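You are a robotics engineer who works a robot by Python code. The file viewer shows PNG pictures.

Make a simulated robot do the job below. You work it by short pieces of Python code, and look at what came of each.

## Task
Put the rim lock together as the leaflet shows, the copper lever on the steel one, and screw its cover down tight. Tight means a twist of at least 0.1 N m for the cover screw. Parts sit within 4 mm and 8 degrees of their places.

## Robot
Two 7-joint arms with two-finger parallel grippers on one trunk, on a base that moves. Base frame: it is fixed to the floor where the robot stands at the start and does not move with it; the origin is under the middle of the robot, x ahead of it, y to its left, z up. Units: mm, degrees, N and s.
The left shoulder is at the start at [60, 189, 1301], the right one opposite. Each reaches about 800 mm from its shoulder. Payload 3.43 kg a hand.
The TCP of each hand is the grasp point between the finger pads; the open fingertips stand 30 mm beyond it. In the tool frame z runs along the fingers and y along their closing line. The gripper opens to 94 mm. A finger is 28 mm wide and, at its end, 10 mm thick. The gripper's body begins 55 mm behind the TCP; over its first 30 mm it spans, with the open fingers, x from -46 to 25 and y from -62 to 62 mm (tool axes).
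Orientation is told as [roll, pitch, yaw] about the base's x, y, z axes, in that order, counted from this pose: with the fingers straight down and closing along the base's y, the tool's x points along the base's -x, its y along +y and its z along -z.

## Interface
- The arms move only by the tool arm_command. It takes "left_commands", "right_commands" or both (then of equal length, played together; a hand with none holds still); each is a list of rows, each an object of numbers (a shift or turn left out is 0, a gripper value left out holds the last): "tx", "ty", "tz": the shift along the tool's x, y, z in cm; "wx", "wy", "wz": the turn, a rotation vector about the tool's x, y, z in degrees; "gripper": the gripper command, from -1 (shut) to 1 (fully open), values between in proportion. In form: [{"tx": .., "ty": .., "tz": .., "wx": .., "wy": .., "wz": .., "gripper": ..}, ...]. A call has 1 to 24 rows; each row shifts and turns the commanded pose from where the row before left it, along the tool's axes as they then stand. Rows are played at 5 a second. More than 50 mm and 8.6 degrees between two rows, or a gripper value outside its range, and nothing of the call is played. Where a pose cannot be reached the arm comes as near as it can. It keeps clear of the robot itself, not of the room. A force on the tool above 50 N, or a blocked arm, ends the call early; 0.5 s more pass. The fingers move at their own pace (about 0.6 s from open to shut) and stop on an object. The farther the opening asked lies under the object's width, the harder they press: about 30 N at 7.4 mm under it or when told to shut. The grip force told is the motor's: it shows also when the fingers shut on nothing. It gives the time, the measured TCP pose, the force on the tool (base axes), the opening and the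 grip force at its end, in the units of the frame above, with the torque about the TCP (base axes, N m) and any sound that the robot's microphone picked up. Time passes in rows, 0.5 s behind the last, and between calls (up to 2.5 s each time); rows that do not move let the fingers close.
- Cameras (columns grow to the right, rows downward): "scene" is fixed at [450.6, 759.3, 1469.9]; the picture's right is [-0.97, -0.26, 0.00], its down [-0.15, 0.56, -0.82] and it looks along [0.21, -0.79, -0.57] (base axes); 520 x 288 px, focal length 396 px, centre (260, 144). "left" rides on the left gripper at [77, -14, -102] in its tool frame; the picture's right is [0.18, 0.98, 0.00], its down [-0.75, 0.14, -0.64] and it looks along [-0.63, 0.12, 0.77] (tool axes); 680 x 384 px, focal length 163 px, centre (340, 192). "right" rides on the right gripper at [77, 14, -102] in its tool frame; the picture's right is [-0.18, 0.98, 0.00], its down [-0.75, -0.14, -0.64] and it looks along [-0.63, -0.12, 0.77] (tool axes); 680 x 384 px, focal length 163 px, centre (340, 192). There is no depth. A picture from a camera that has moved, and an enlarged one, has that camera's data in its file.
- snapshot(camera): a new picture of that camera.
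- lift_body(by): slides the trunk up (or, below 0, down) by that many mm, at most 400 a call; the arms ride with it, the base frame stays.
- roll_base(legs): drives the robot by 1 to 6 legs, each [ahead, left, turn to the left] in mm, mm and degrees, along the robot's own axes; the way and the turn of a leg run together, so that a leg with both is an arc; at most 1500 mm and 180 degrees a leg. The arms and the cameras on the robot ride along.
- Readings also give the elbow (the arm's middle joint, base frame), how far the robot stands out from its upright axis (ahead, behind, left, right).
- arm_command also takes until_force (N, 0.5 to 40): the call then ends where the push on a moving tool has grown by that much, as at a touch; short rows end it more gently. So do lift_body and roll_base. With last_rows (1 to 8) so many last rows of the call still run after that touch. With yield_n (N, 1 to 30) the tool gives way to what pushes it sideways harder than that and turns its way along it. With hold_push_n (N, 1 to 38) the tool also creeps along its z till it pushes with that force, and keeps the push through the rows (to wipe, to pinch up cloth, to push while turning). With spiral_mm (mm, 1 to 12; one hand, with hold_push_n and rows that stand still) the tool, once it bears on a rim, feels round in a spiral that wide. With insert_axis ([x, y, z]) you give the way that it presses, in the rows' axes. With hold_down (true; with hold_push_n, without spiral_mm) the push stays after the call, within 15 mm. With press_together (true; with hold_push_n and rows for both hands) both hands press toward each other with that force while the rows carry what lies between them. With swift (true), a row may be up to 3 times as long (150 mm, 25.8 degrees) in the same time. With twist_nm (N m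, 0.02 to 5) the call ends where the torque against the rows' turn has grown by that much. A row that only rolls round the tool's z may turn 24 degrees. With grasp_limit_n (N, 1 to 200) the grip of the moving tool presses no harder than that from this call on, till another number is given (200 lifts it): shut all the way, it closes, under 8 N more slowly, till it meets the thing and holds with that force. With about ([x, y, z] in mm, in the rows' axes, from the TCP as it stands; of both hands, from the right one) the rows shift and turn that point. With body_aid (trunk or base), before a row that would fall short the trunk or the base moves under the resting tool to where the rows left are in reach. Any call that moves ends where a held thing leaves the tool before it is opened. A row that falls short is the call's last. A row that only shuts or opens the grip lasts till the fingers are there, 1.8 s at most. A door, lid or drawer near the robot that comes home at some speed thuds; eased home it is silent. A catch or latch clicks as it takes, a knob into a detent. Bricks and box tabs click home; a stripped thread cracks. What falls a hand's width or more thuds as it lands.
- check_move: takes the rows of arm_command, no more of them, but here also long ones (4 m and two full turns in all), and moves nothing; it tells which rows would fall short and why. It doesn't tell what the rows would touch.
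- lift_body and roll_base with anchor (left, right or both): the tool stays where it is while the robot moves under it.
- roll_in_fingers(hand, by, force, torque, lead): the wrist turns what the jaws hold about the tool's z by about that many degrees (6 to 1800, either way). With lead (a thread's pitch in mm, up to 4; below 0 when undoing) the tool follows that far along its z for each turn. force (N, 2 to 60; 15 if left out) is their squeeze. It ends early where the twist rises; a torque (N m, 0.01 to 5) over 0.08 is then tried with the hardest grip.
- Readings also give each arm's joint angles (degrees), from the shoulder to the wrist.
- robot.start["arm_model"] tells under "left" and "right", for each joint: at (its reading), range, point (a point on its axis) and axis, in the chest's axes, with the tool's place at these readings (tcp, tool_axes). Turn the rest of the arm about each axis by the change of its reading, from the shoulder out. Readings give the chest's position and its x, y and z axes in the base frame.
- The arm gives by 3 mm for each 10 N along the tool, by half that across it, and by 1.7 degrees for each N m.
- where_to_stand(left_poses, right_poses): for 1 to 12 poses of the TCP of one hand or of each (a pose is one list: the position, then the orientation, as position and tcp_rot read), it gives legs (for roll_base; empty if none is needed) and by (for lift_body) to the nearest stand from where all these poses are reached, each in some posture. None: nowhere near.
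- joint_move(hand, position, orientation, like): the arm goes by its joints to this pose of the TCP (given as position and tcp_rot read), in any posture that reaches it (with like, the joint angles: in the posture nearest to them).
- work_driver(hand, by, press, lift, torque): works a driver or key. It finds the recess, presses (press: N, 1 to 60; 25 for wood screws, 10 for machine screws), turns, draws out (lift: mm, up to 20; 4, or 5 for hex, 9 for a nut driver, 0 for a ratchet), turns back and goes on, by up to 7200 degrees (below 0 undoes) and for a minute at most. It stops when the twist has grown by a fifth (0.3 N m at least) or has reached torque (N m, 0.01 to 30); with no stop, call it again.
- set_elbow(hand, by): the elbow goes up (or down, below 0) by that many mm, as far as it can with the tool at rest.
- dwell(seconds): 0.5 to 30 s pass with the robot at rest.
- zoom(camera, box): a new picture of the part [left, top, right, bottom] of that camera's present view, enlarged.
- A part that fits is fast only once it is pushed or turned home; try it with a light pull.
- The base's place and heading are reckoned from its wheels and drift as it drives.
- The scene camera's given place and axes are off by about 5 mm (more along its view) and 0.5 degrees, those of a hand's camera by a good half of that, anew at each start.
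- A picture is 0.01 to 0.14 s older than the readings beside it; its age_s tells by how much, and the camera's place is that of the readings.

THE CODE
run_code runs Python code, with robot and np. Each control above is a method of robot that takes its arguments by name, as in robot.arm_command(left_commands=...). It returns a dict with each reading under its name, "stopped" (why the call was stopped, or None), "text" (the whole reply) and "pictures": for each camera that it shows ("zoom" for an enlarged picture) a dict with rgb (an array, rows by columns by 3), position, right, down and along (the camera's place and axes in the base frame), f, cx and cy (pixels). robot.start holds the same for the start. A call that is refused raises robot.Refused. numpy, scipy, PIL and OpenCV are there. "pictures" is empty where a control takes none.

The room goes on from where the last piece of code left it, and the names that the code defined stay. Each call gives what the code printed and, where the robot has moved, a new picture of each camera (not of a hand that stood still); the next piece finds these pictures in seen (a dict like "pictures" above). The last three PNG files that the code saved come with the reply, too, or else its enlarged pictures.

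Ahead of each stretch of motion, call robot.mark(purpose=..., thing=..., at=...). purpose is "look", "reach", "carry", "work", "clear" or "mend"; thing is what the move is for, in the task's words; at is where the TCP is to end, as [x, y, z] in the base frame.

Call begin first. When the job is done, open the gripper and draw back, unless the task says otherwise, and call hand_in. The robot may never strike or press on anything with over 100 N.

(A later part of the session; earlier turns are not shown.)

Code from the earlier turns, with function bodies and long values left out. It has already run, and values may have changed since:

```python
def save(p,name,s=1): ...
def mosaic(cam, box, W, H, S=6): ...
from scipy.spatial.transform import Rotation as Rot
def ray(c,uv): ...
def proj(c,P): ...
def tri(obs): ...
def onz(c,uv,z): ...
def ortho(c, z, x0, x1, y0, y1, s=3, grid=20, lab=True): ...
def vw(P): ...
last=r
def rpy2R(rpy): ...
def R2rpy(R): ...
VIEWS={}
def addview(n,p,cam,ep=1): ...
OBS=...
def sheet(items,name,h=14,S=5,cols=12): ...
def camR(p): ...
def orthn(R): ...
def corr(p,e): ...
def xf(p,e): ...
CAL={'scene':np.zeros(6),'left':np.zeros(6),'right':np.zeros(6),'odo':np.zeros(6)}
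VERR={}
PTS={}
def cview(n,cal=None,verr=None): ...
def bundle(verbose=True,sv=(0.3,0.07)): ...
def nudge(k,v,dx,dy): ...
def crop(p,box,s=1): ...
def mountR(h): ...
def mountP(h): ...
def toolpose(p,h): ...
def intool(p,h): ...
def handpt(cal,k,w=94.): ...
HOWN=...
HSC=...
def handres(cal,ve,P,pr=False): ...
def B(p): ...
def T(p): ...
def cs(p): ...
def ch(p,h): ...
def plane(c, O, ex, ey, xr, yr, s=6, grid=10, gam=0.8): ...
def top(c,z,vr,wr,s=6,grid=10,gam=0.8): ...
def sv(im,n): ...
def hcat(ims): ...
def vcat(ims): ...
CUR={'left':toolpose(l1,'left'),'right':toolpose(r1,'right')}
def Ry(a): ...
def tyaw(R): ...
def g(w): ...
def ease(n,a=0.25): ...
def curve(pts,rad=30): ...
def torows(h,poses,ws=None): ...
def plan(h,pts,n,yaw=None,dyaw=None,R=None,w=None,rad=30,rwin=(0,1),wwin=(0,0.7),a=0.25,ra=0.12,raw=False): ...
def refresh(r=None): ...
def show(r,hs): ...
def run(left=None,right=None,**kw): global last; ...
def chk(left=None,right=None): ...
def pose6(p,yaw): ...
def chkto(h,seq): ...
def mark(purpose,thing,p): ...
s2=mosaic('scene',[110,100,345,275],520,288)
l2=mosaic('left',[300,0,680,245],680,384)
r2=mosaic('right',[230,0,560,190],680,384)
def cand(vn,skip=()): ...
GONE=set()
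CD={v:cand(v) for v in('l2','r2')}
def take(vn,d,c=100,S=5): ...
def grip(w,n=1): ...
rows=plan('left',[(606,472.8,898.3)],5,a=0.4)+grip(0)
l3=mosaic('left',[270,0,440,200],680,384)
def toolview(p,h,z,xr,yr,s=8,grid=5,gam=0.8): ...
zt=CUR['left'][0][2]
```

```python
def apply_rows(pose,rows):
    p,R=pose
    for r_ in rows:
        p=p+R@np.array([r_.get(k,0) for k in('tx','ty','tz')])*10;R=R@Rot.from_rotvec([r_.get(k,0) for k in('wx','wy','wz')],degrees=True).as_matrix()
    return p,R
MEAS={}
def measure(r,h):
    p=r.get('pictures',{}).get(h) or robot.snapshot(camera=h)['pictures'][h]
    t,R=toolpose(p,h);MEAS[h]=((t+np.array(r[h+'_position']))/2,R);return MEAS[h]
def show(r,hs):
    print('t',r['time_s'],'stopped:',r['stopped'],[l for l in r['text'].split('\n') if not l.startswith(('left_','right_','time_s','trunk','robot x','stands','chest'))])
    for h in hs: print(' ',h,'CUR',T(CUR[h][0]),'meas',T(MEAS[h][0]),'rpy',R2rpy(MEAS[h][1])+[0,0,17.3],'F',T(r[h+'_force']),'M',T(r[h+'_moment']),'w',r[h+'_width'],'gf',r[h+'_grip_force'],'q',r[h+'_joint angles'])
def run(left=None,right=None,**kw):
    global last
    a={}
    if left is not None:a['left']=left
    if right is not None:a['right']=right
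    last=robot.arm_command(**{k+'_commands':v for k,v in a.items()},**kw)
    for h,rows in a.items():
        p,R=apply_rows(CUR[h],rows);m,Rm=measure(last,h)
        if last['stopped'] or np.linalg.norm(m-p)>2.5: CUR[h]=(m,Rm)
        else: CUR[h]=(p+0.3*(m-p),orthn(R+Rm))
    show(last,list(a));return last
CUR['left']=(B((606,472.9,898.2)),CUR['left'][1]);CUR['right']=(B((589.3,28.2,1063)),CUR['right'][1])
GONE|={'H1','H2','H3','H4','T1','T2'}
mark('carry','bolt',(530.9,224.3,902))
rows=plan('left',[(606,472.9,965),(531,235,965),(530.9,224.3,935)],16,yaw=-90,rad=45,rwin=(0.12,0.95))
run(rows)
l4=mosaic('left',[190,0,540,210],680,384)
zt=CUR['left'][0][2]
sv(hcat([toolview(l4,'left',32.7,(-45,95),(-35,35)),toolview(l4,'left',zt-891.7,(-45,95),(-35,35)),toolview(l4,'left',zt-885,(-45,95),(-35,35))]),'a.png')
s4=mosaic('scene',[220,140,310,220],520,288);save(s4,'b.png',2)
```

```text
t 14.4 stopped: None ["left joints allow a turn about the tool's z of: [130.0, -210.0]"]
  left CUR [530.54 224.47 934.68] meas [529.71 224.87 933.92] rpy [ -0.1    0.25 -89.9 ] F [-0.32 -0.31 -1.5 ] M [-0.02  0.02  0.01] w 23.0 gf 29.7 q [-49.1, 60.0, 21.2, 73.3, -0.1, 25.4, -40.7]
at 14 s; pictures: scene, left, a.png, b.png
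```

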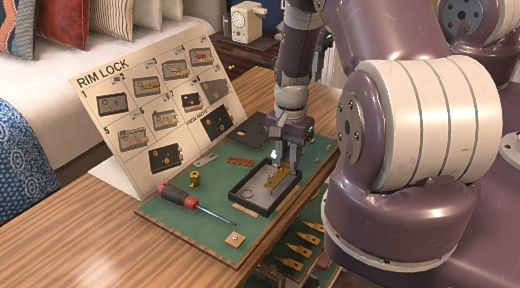

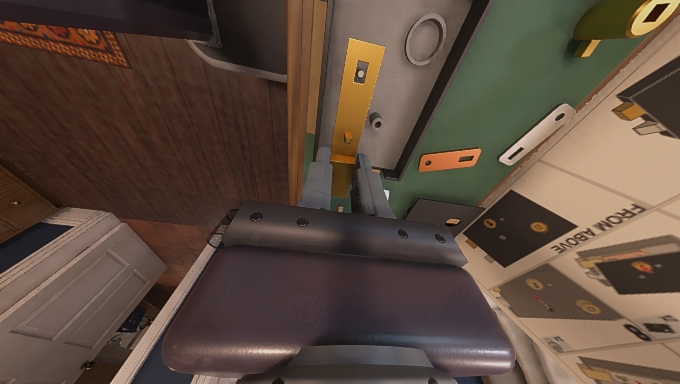

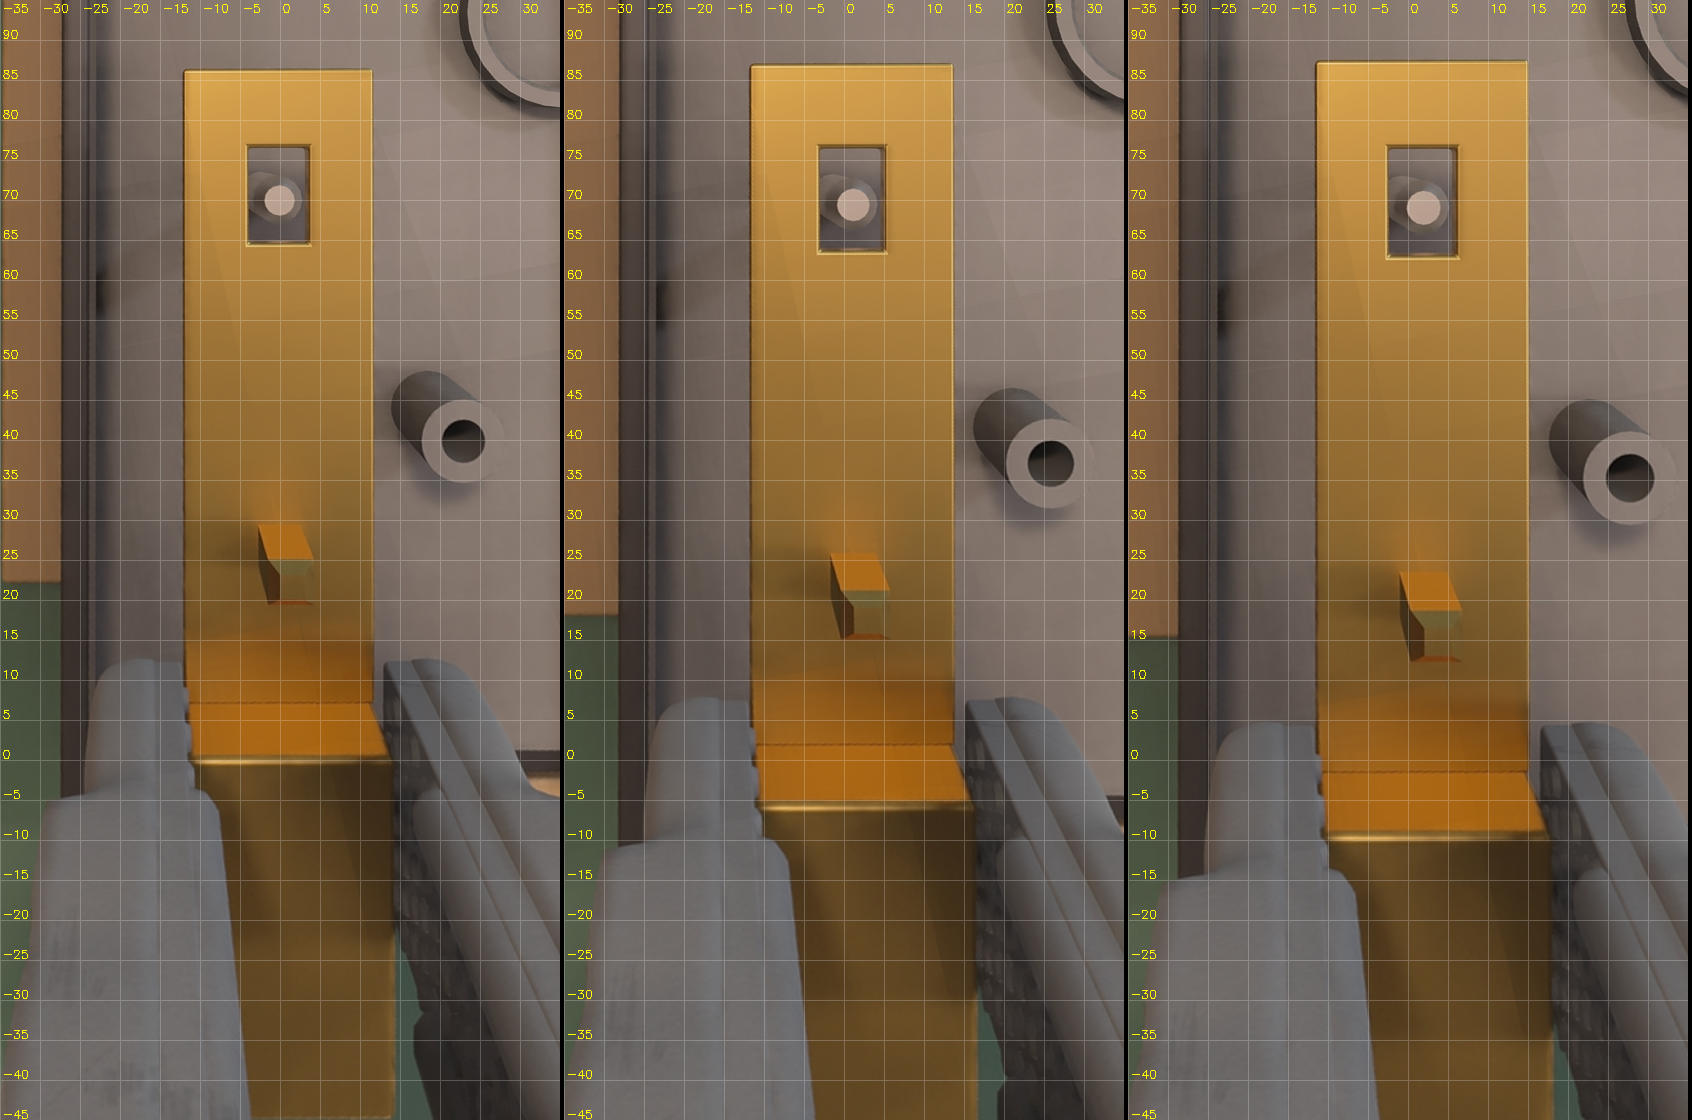

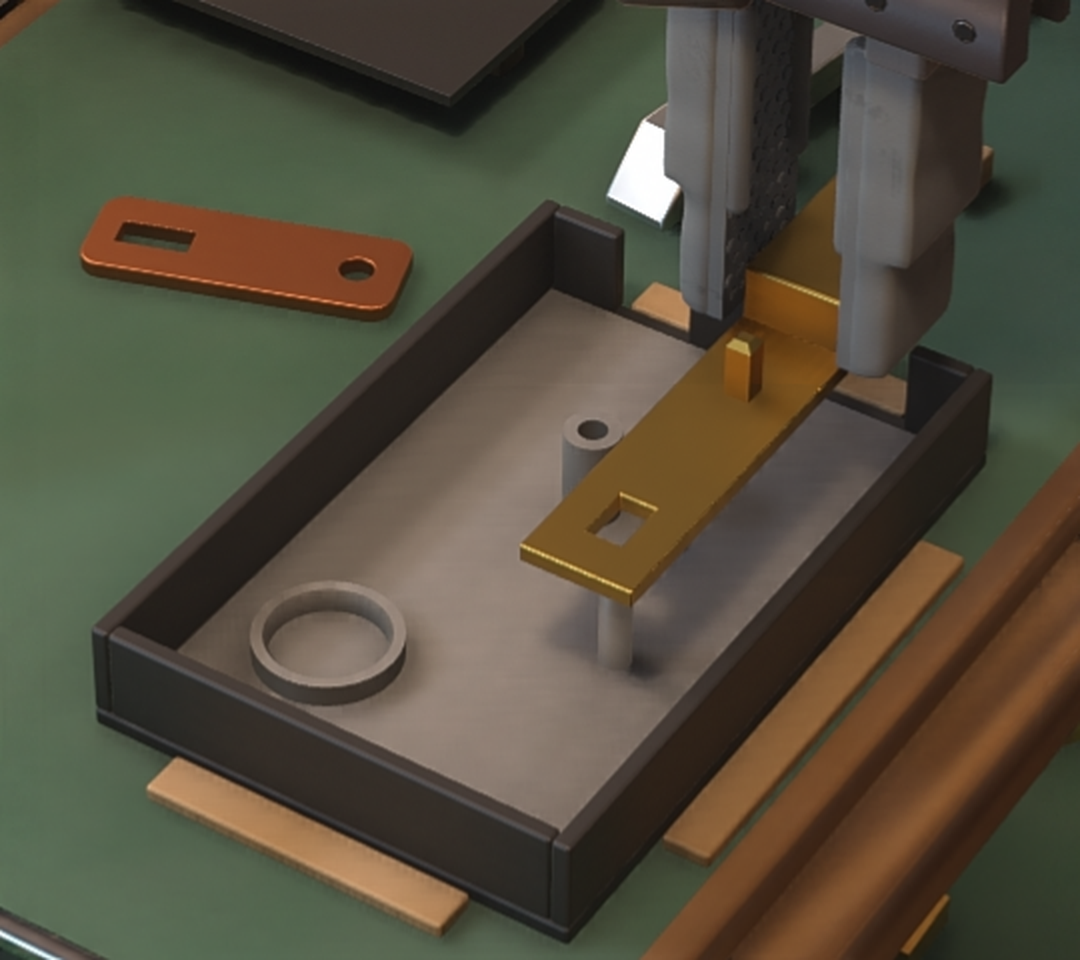

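```python
p=T(CUR['left'][0])+[1.2,-1.1,0]
rows=plan('left',[(p[0],p[1],931),(p[0],p[1],899.5)],10,rad=2,a=0.3)
run(rows,until_force=5)
l5=mosaic('left',[190,0,540,210],680,384)
zt=CUR['left'][0][2]
sv(hcat([toolview(l5,'left',32.7,(-45,95),(-35,35)),toolview(l5,'left',zt-891.7,(-45,95),(-35,35))]),'a.png')
s4=mosaic('scene',[220,140,310,220],520,288);save(s4,'b.png',2)
```

```text
t 16.0 stopped: stopped in row 6 (left hand): the force on the tool changed by as much as was asked; the commanded pose now lies on the row's line, as far along as the tool got ["left joints allow a turn about the tool's z of: [130.0, -210.0]", "stopped in row 6 (left hand): the force on the tool changed by as much as was asked; the commanded pose now lies on the row's line, as far along as the tool got"]
  left CUR [531.81 223.26 921.96] meas [531.81 223.26 921.96] rpy [ -0.13   0.19 -89.73] F [-1.35  0.63  0.3 ] M [-0.03  0.04  0.1 ] w 23.0 gf 29.7 q [-48.9, 62.5, 20.9, 71.2, 0.0, 25.4, -40.8]
at 16 s; pictures: scene, left, a.png, b.png
```

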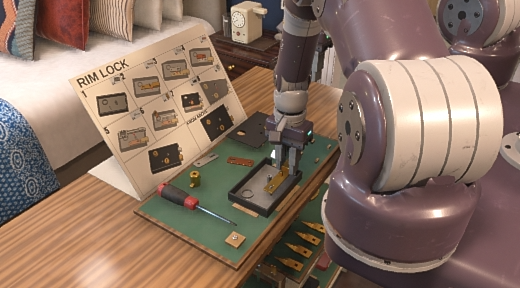

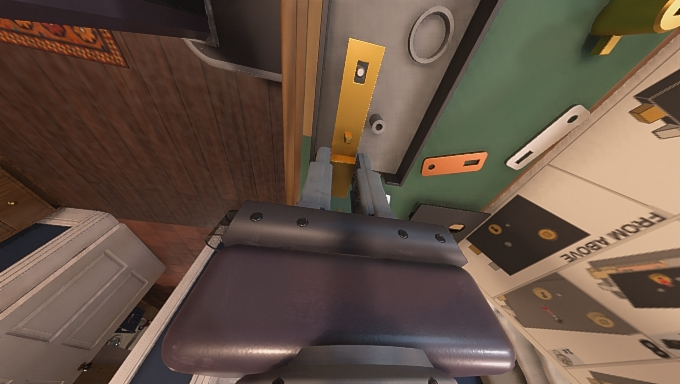

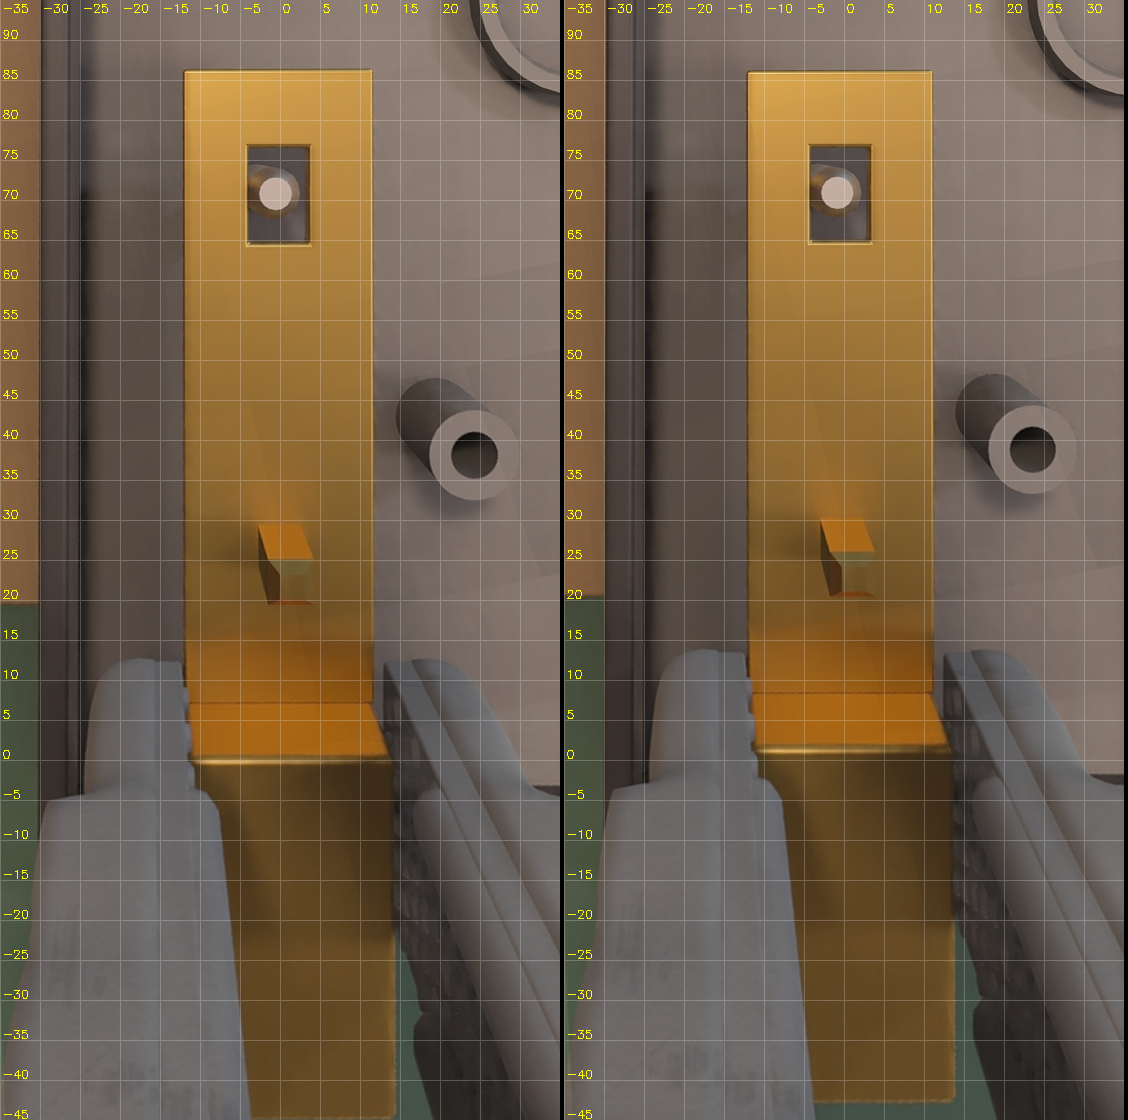

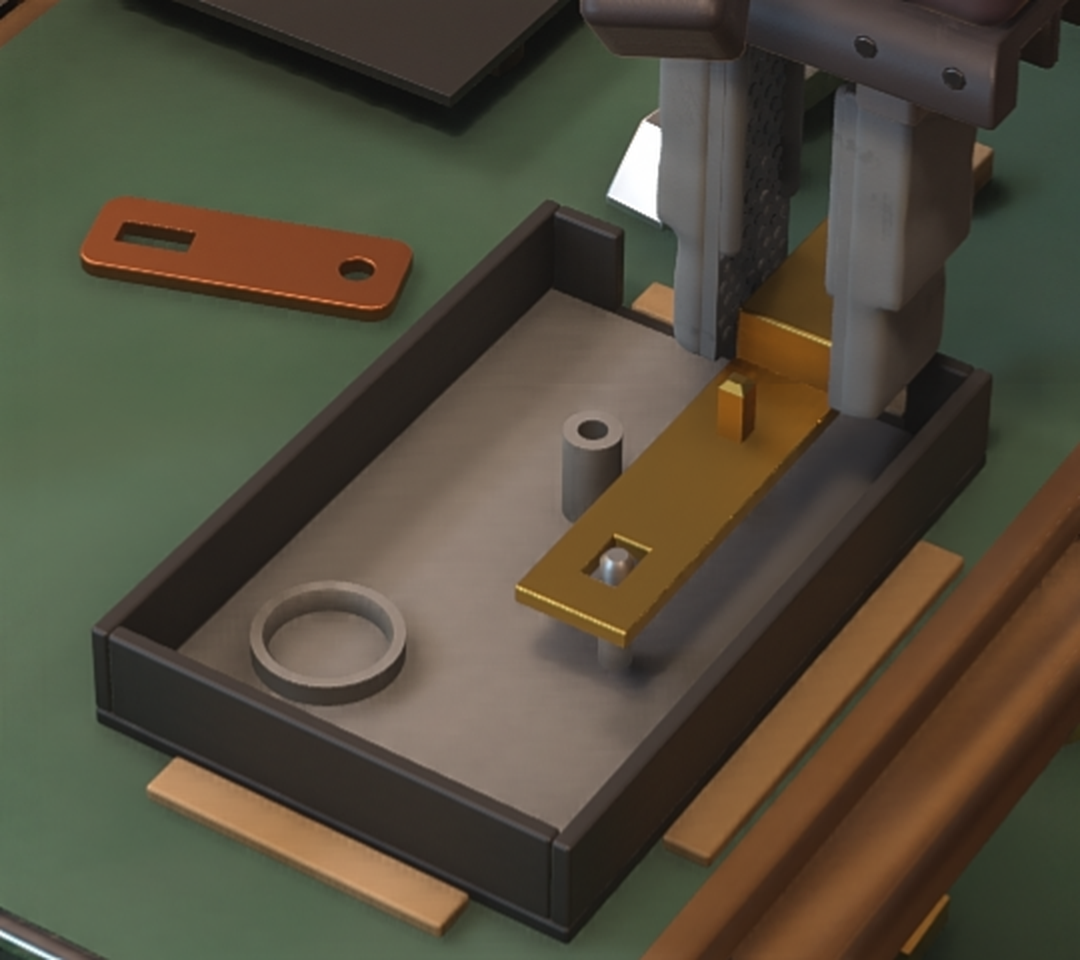

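```python
p=T(CUR['left'][0])+[-0.75,0.3,0]
rows=plan('left',[(p[0],p[1],p[2]),(p[0],p[1],899.5)],8,rad=1,a=0.35)
run(rows,until_force=6)
l5=mosaic('left',[190,0,540,210],680,384)
zt=CUR['left'][0][2]
sv(hcat([toolview(l5,'left',32.7,(-45,95),(-35,35)),toolview(l5,'left',zt-891.7,(-45,95),(-35,35))]),'a.png')
s4=mosaic('scene',[220,140,310,220],520,288);save(s4,'b.png',2)
```

```text
t 18.2 stopped: stopped in row 8 (left hand): the force on the tool changed by as much as was asked; the commanded pose now lies on the row's line, as far along as the tool got ["left joints allow a turn about the tool's z of: [130.0, -210.0]", "stopped in row 8 (left hand): the force on the tool changed by as much as was asked; the commanded pose now lies on the row's line, as far along as the tool got"]
  left CUR [530.92 223.47 902.25] meas [530.92 223.47 902.25] rpy [ -0.14   0.12 -89.88] F [-0.01 -0.32 -2.3 ] M [-0.05 -0.01 -0.01] w 23.0 gf 30.1 q [-49.0, 65.7, 21.0, 69.0, -0.1, 24.4, -40.9]
at 18 s; pictures: scene, left, a.png, b.png
```

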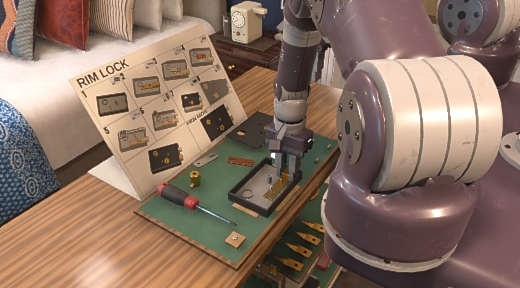

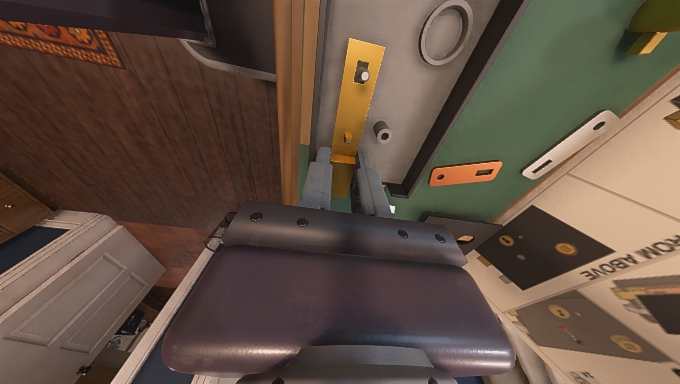

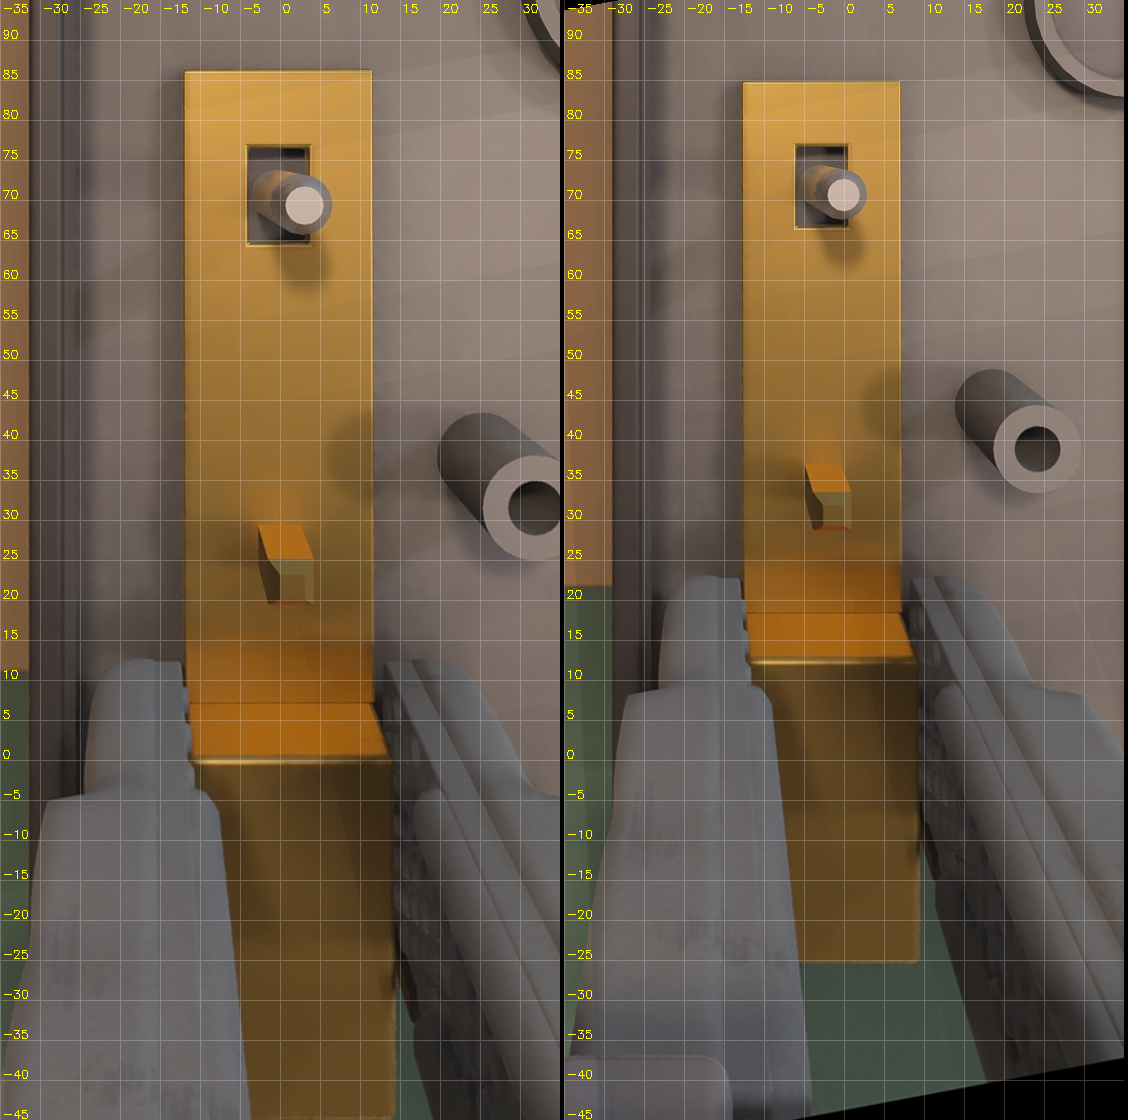

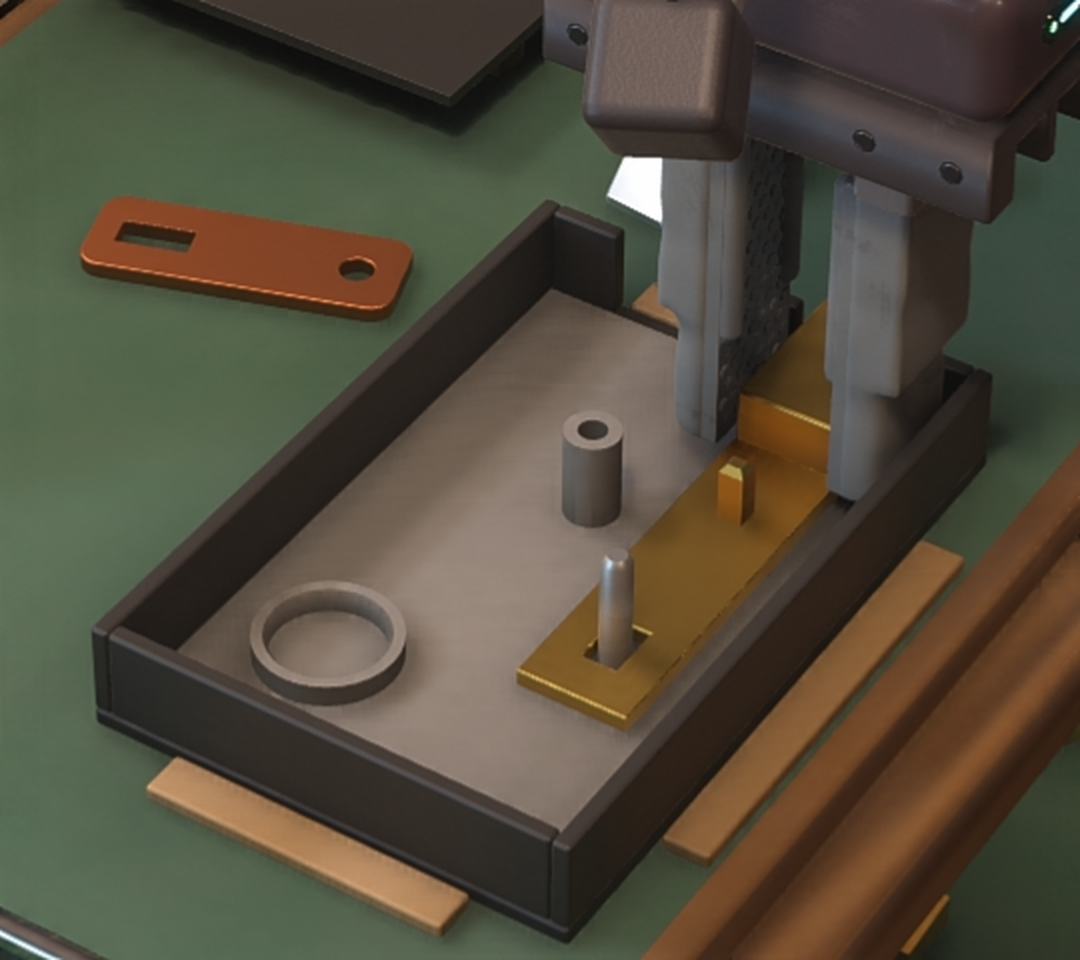

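```python
l5b=mosaic('left',[400,90,640,230],680,384)
sv(vcat([hcat([top(c,865.6,(712,780),(232,315),7,5) for c in (cview('r1'),cview('mat'),ch(l5b,'left'))]),hcat([top(c,865.6,(620,705),(195,278),7,5) for c in (cview('r1'),cview('mat'),ch(l5b,'left'))])]),'a.png')
for k in('sthole','cuhole','LF2','LF3','LF4'):print(k,T(PTS[k]))
```

```text
sthole [741.44 297.31 865.78]
cuhole [638.19 223.92 865.76]
LF2 [774.6  104.35 864.95]
LF3 [774.29 207.16 864.91]
LF4 [807.92 207.35 924.05]
at 18 s; pictures: a.png
```

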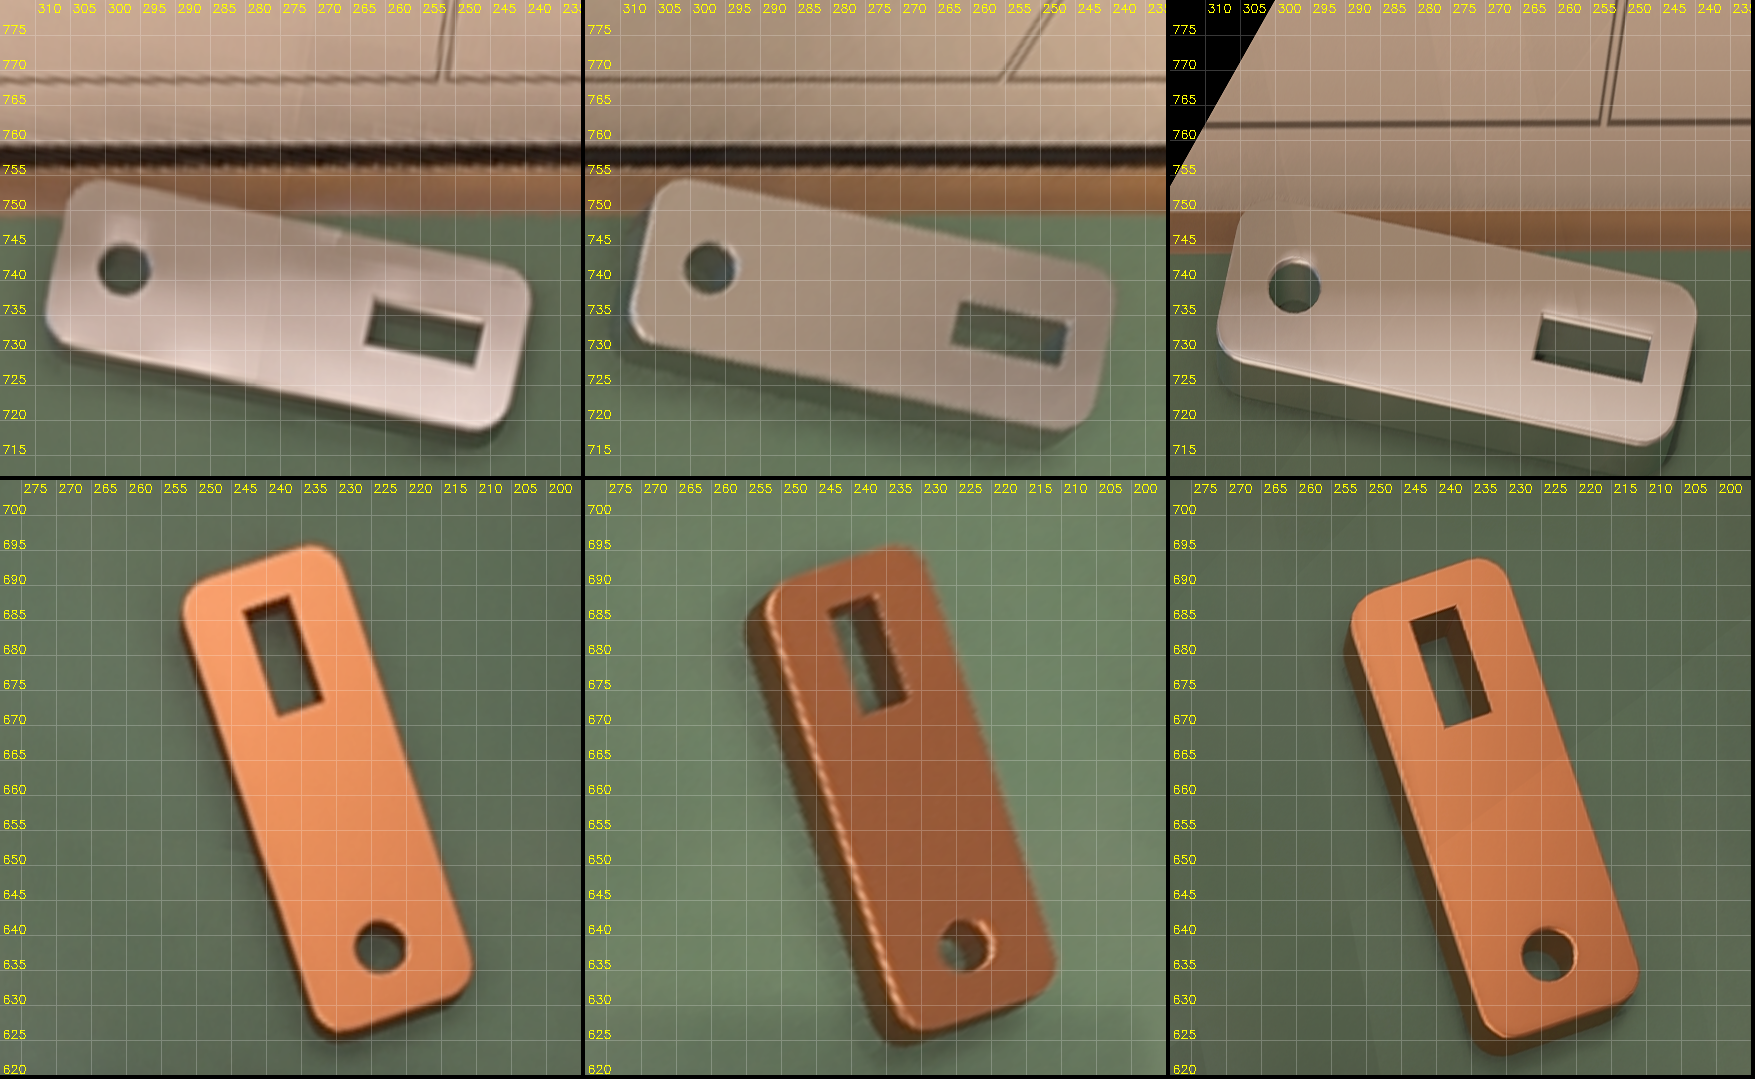

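```python
p=T(CUR['left'][0])
mark('clear','bolt',(640,570,1010))
Lr=grip(27.5)+plan('left',[(p[0],p[1],985),(640,570,1010)],17,yaw=-73,rad=45,rwin=(0.3,1))
Lr[8]['gripper']=g(40)
def dirv(a): return np.array([np.cos(np.radians(a)),np.sin(np.radians(a)),0])
gs=np.array([741.5,297.3,0])+11*dirv(-101.95);print(gs)
Rr=[{} for _ in range(6)]+plan('right',[(gs[0]-15,gs[1]-20,975),(gs[0],gs[1],915)],14,yaw=-101.95,rad=50)
Lr+=[{},{}]
chk(Lr,Rr)
run(Lr,Rr)
r3=mosaic('right',[150,0,480,230],680,384)
zt=CUR['right'][0][2]
sv(toolview(r3,'right',zt-865.6,(-55,45),(-40,40)),'a.png')
s3=mosaic('scene',[170,120,310,220],520,288);save(s3,'b.png',1.5)
```

```text
[739.22 286.54   0.  ]
every row is in reach
t 23.6 stopped: None ["left joints allow a turn about the tool's z of: [90.0, -240.0]", "right joints allow a turn about the tool's z of: [60.0, -280.0]"]
  left CUR [ 640.42  569.53 1009.82] meas [ 641.39  568.44 1009.41] rpy [  0.03  -0.15 -73.32] F [-0.67 -0.21  0.5 ] M [-0.   -0.02  0.  ] w 40.4 gf 0.0 q [0.7, 40.7, 26.3, 89.6, 0.6, 23.1, -74.6]
  right CUR [740.67 285.44 912.98] meas [740.67 285.44 912.98] rpy [   0.12    0.01 -101.63] F [ 0.03 -0.1  -0.7 ] M [-0.    0.01 -0.02] w 35.6 gf 0.0 q [-11.1, 76.7, 10.9, 53.5, -0.2, 38.6, 113.0]
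at 24 s; pictures: scene, right, left, a.png, b.png
```

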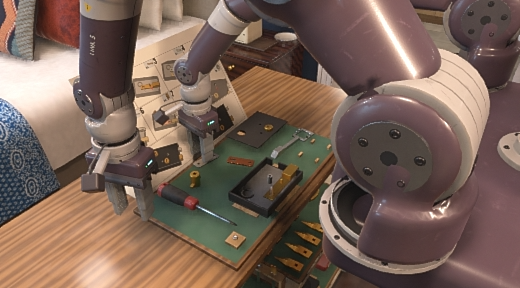

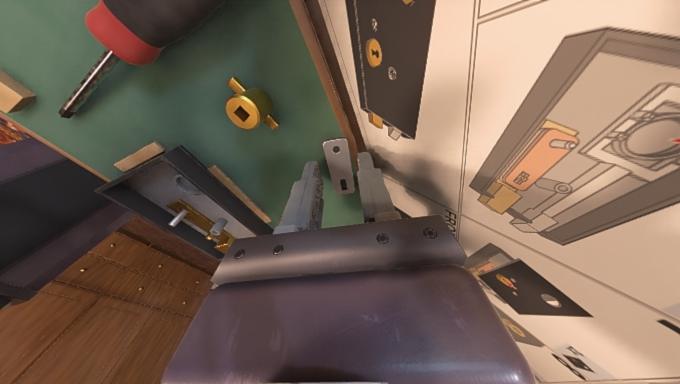

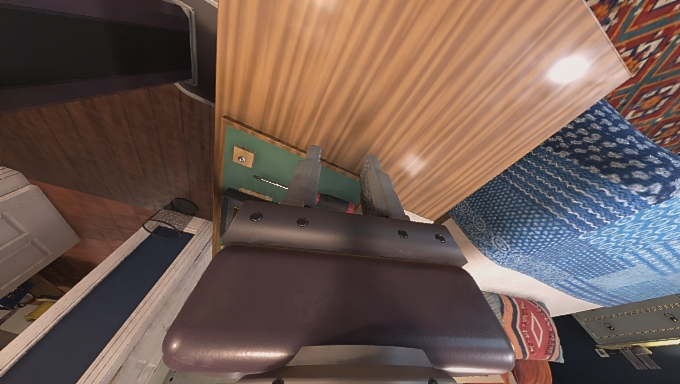

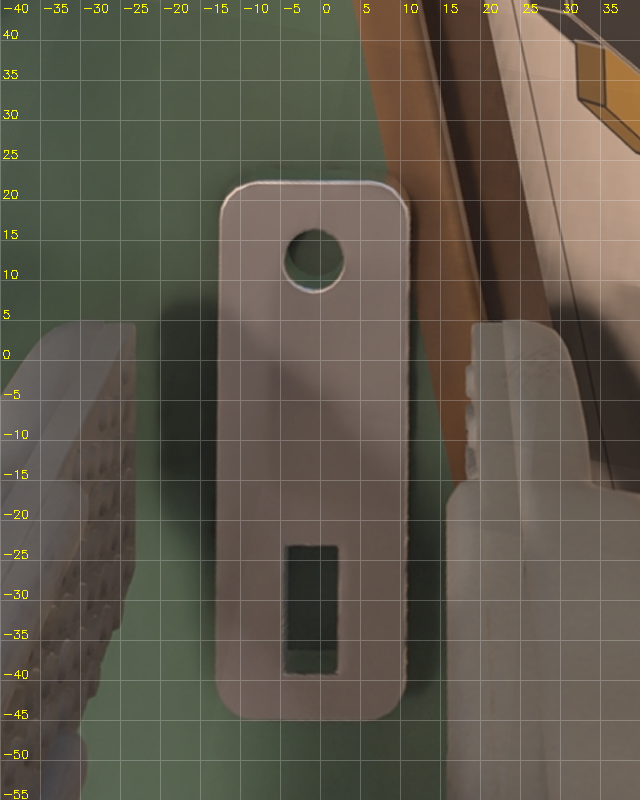

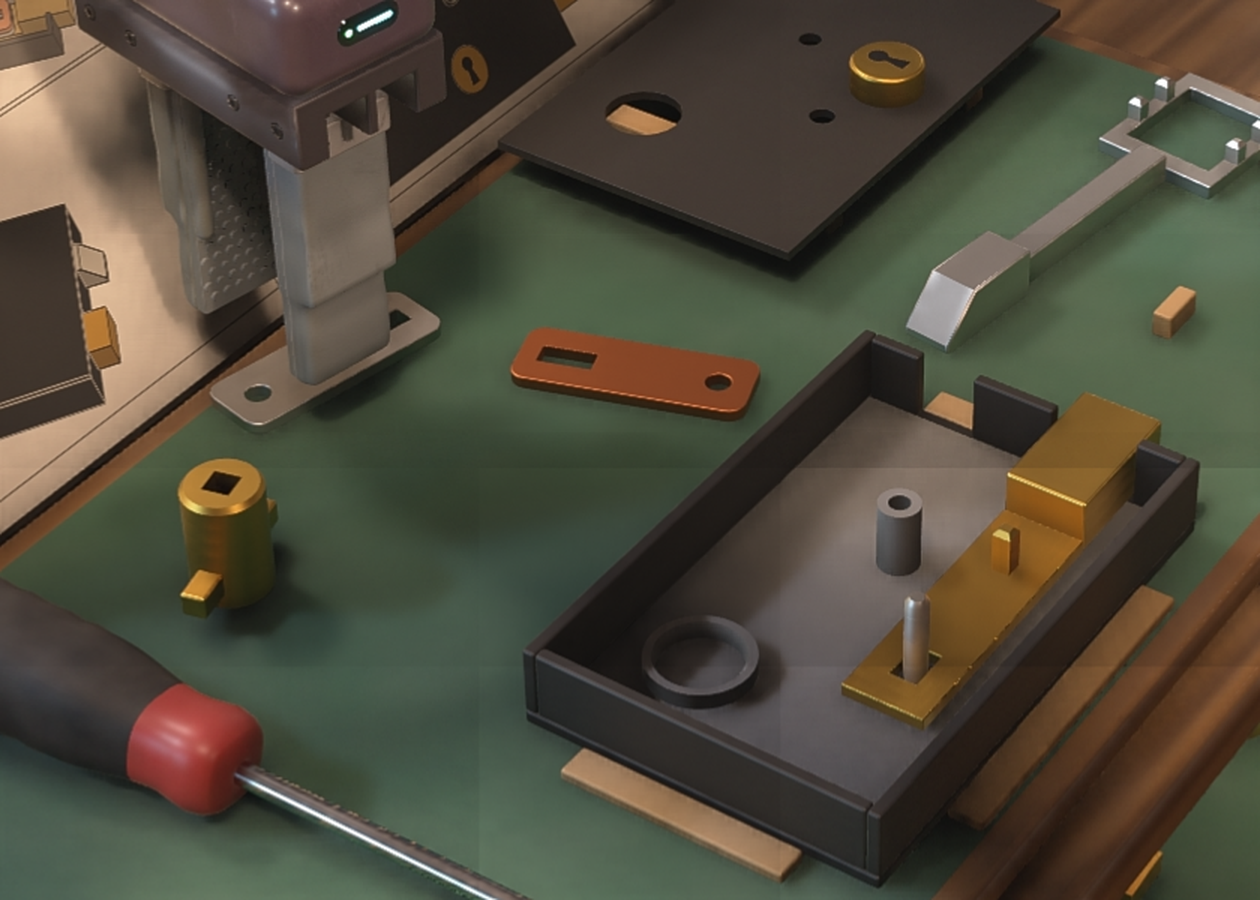

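```python
r3L=mosaic('right',[440,0,680,300],680,384,S=4)
def toolpt(h,d): return T(CUR[h][0]+CUR[h][1]@np.asarray(d,float))
p=toolpt('right',(1.5,-0.9,0))
mark('reach','steel lever',(p[0],p[1],892.5))
rows=plan('right',[(p[0],p[1],905),(p[0],p[1],890.5)],7,yaw=-102.0,w=32,rad=4,a=0.4)
run(rows+[{'tz':-0.04},{'gripper':-1}],None) if False else None
run(None,rows+[{'tz':-0.04},{'gripper':-1}],until_force=3,last_rows=2)
r4=mosaic('right',[270,110,410,230],680,384)
sv(toolview(r4,'right',27,(-55,45),(-30,30)),'a.png')
s3=mosaic('scene',[170,135,257,184],520,288);save(s3,'b.png',2)
save(r3L,'c.png')
```

```text
t 25.9 stopped: stopped in row 9 (right hand): the force on the tool changed by as much as was asked; the commanded pose now lies on the row's line, as far along as the tool got ["right joints allow a turn about the tool's z of: [60.0, -280.0]", "stopped in row 9 (right hand): the force on the tool changed by as much as was asked; the commanded pose now lies on the row's line, as far along as the tool got"]
  right CUR [740.47 287.58 892.06] meas [740.47 287.58 892.06] rpy [   0.05   -0.02 -102.08] F [0.26 0.5  1.1 ] M [0.04 0.02 0.  ] w 23.0 gf 29.6 q [-11.3, 81.2, 10.0, 49.8, -0.2, 39.0, 113.7]
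at 26 s; pictures: scene, right, a.png, b.png, c.png
```

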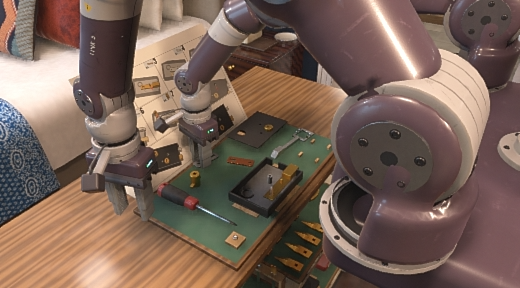

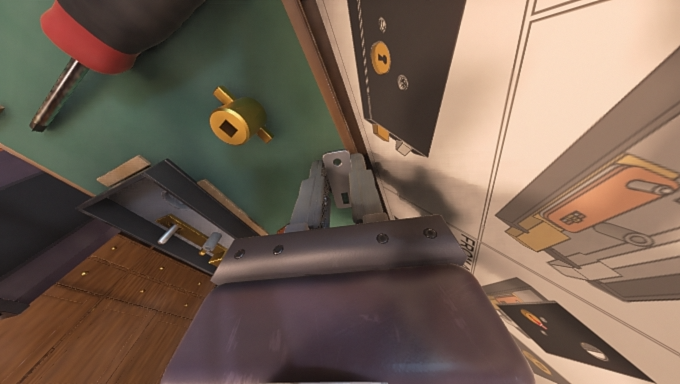

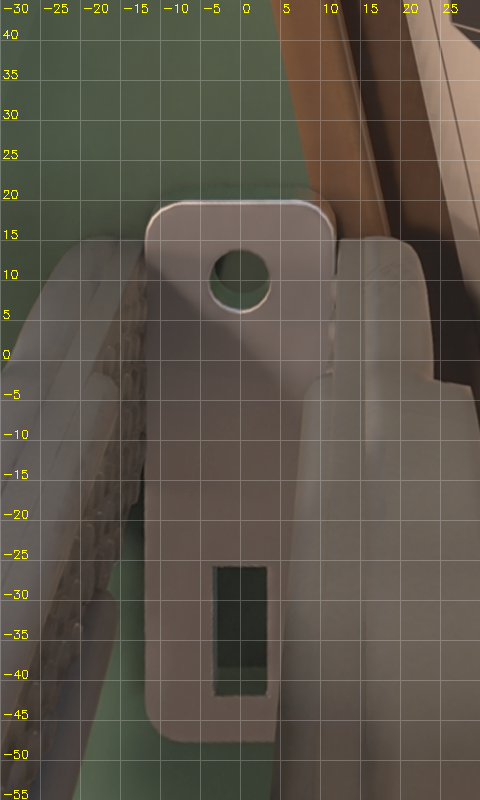

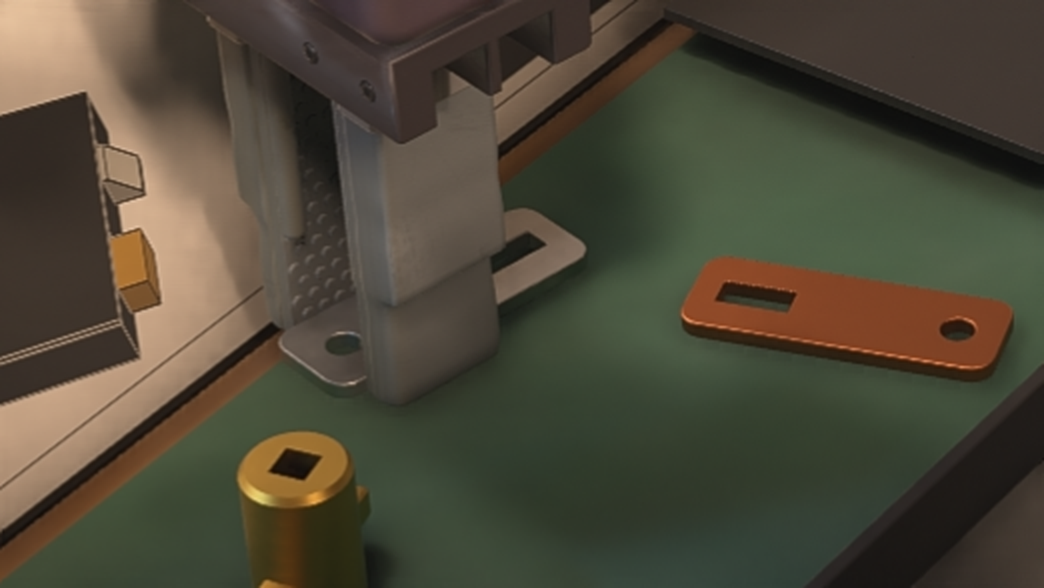

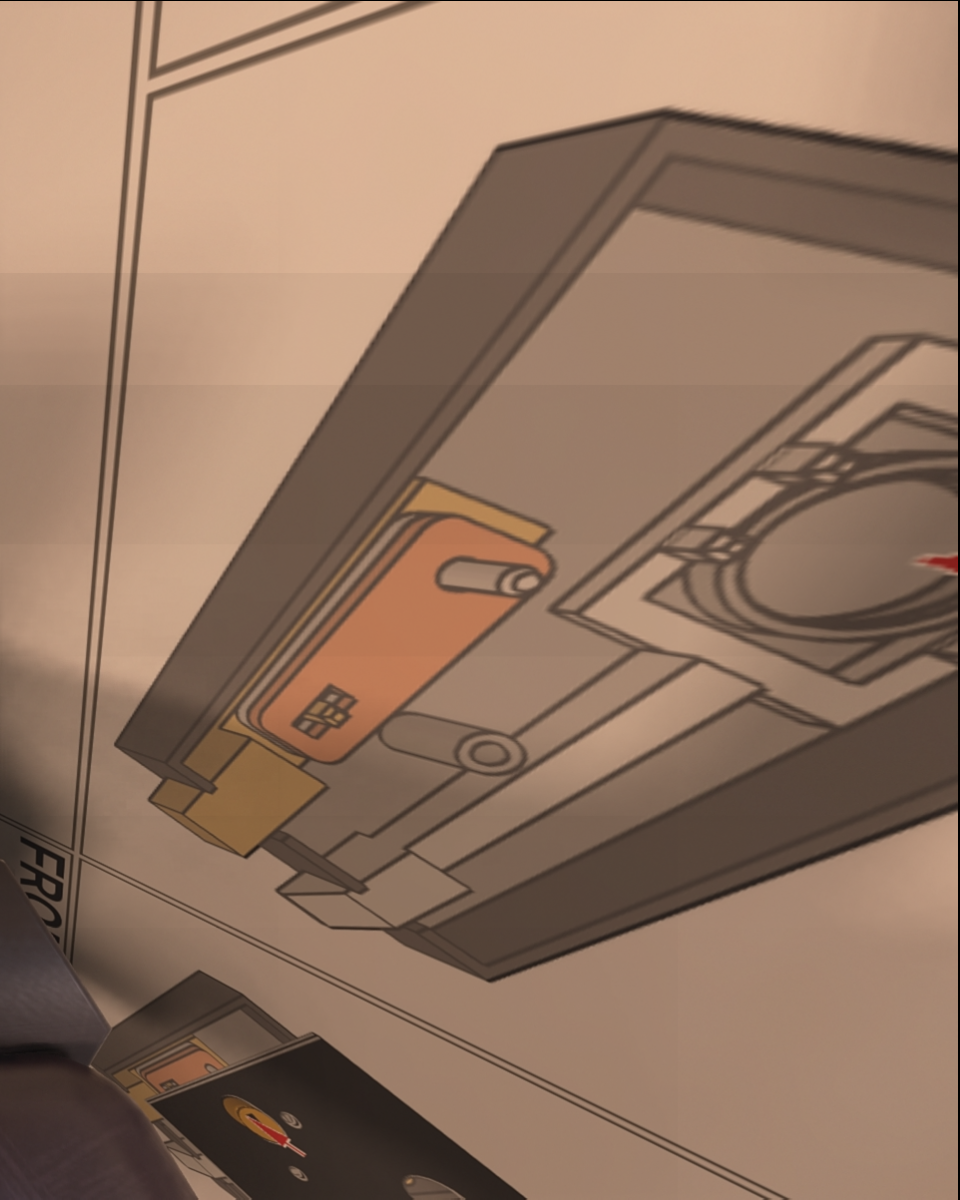

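```python
GONE|={'sthole'}
p=T(CUR['right'][0])
mark('carry','steel lever',(530.9,284.8,900))
run(None,plan('right',[(p[0]-3,p[1],950),(531,284.8,950),(530.9,284.8,926)],12,yaw=-90,rad=35,rwin=(0.15,0.9)))
def lookR(zs,xr=(-55,45),yr=(-35,35),box=[230,60,450,230],s=8):
    global rv,sc
    rv=mosaic('right',box,680,384)
    sv(hcat([toolview(rv,'right',z,xr,yr,s) for z in zs]),'a.png')
    sc=mosaic('scene',[220,135,310,220],520,288);save(sc,'b.png',2)
zt=CUR['right'][0][2]
lookR([27,zt-891.7,zt-885.5])
```

```text
t 28.8 stopped: None ["right joints allow a turn about the tool's z of: [220.0, -360.0]"]
  right CUR [531.12 285.3  925.77] meas [531.62 286.45 925.22] rpy [ -0.06  -0.1  -89.98] F [-1.01  0.21  0.1 ] M [ 0.01  0.   -0.03] w 23.0 gf 30.2 q [-18.8, 43.1, 39.7, 96.1, -5.5, 1.0, 114.2]
at 29 s; pictures: scene, right, a.png, b.png
```

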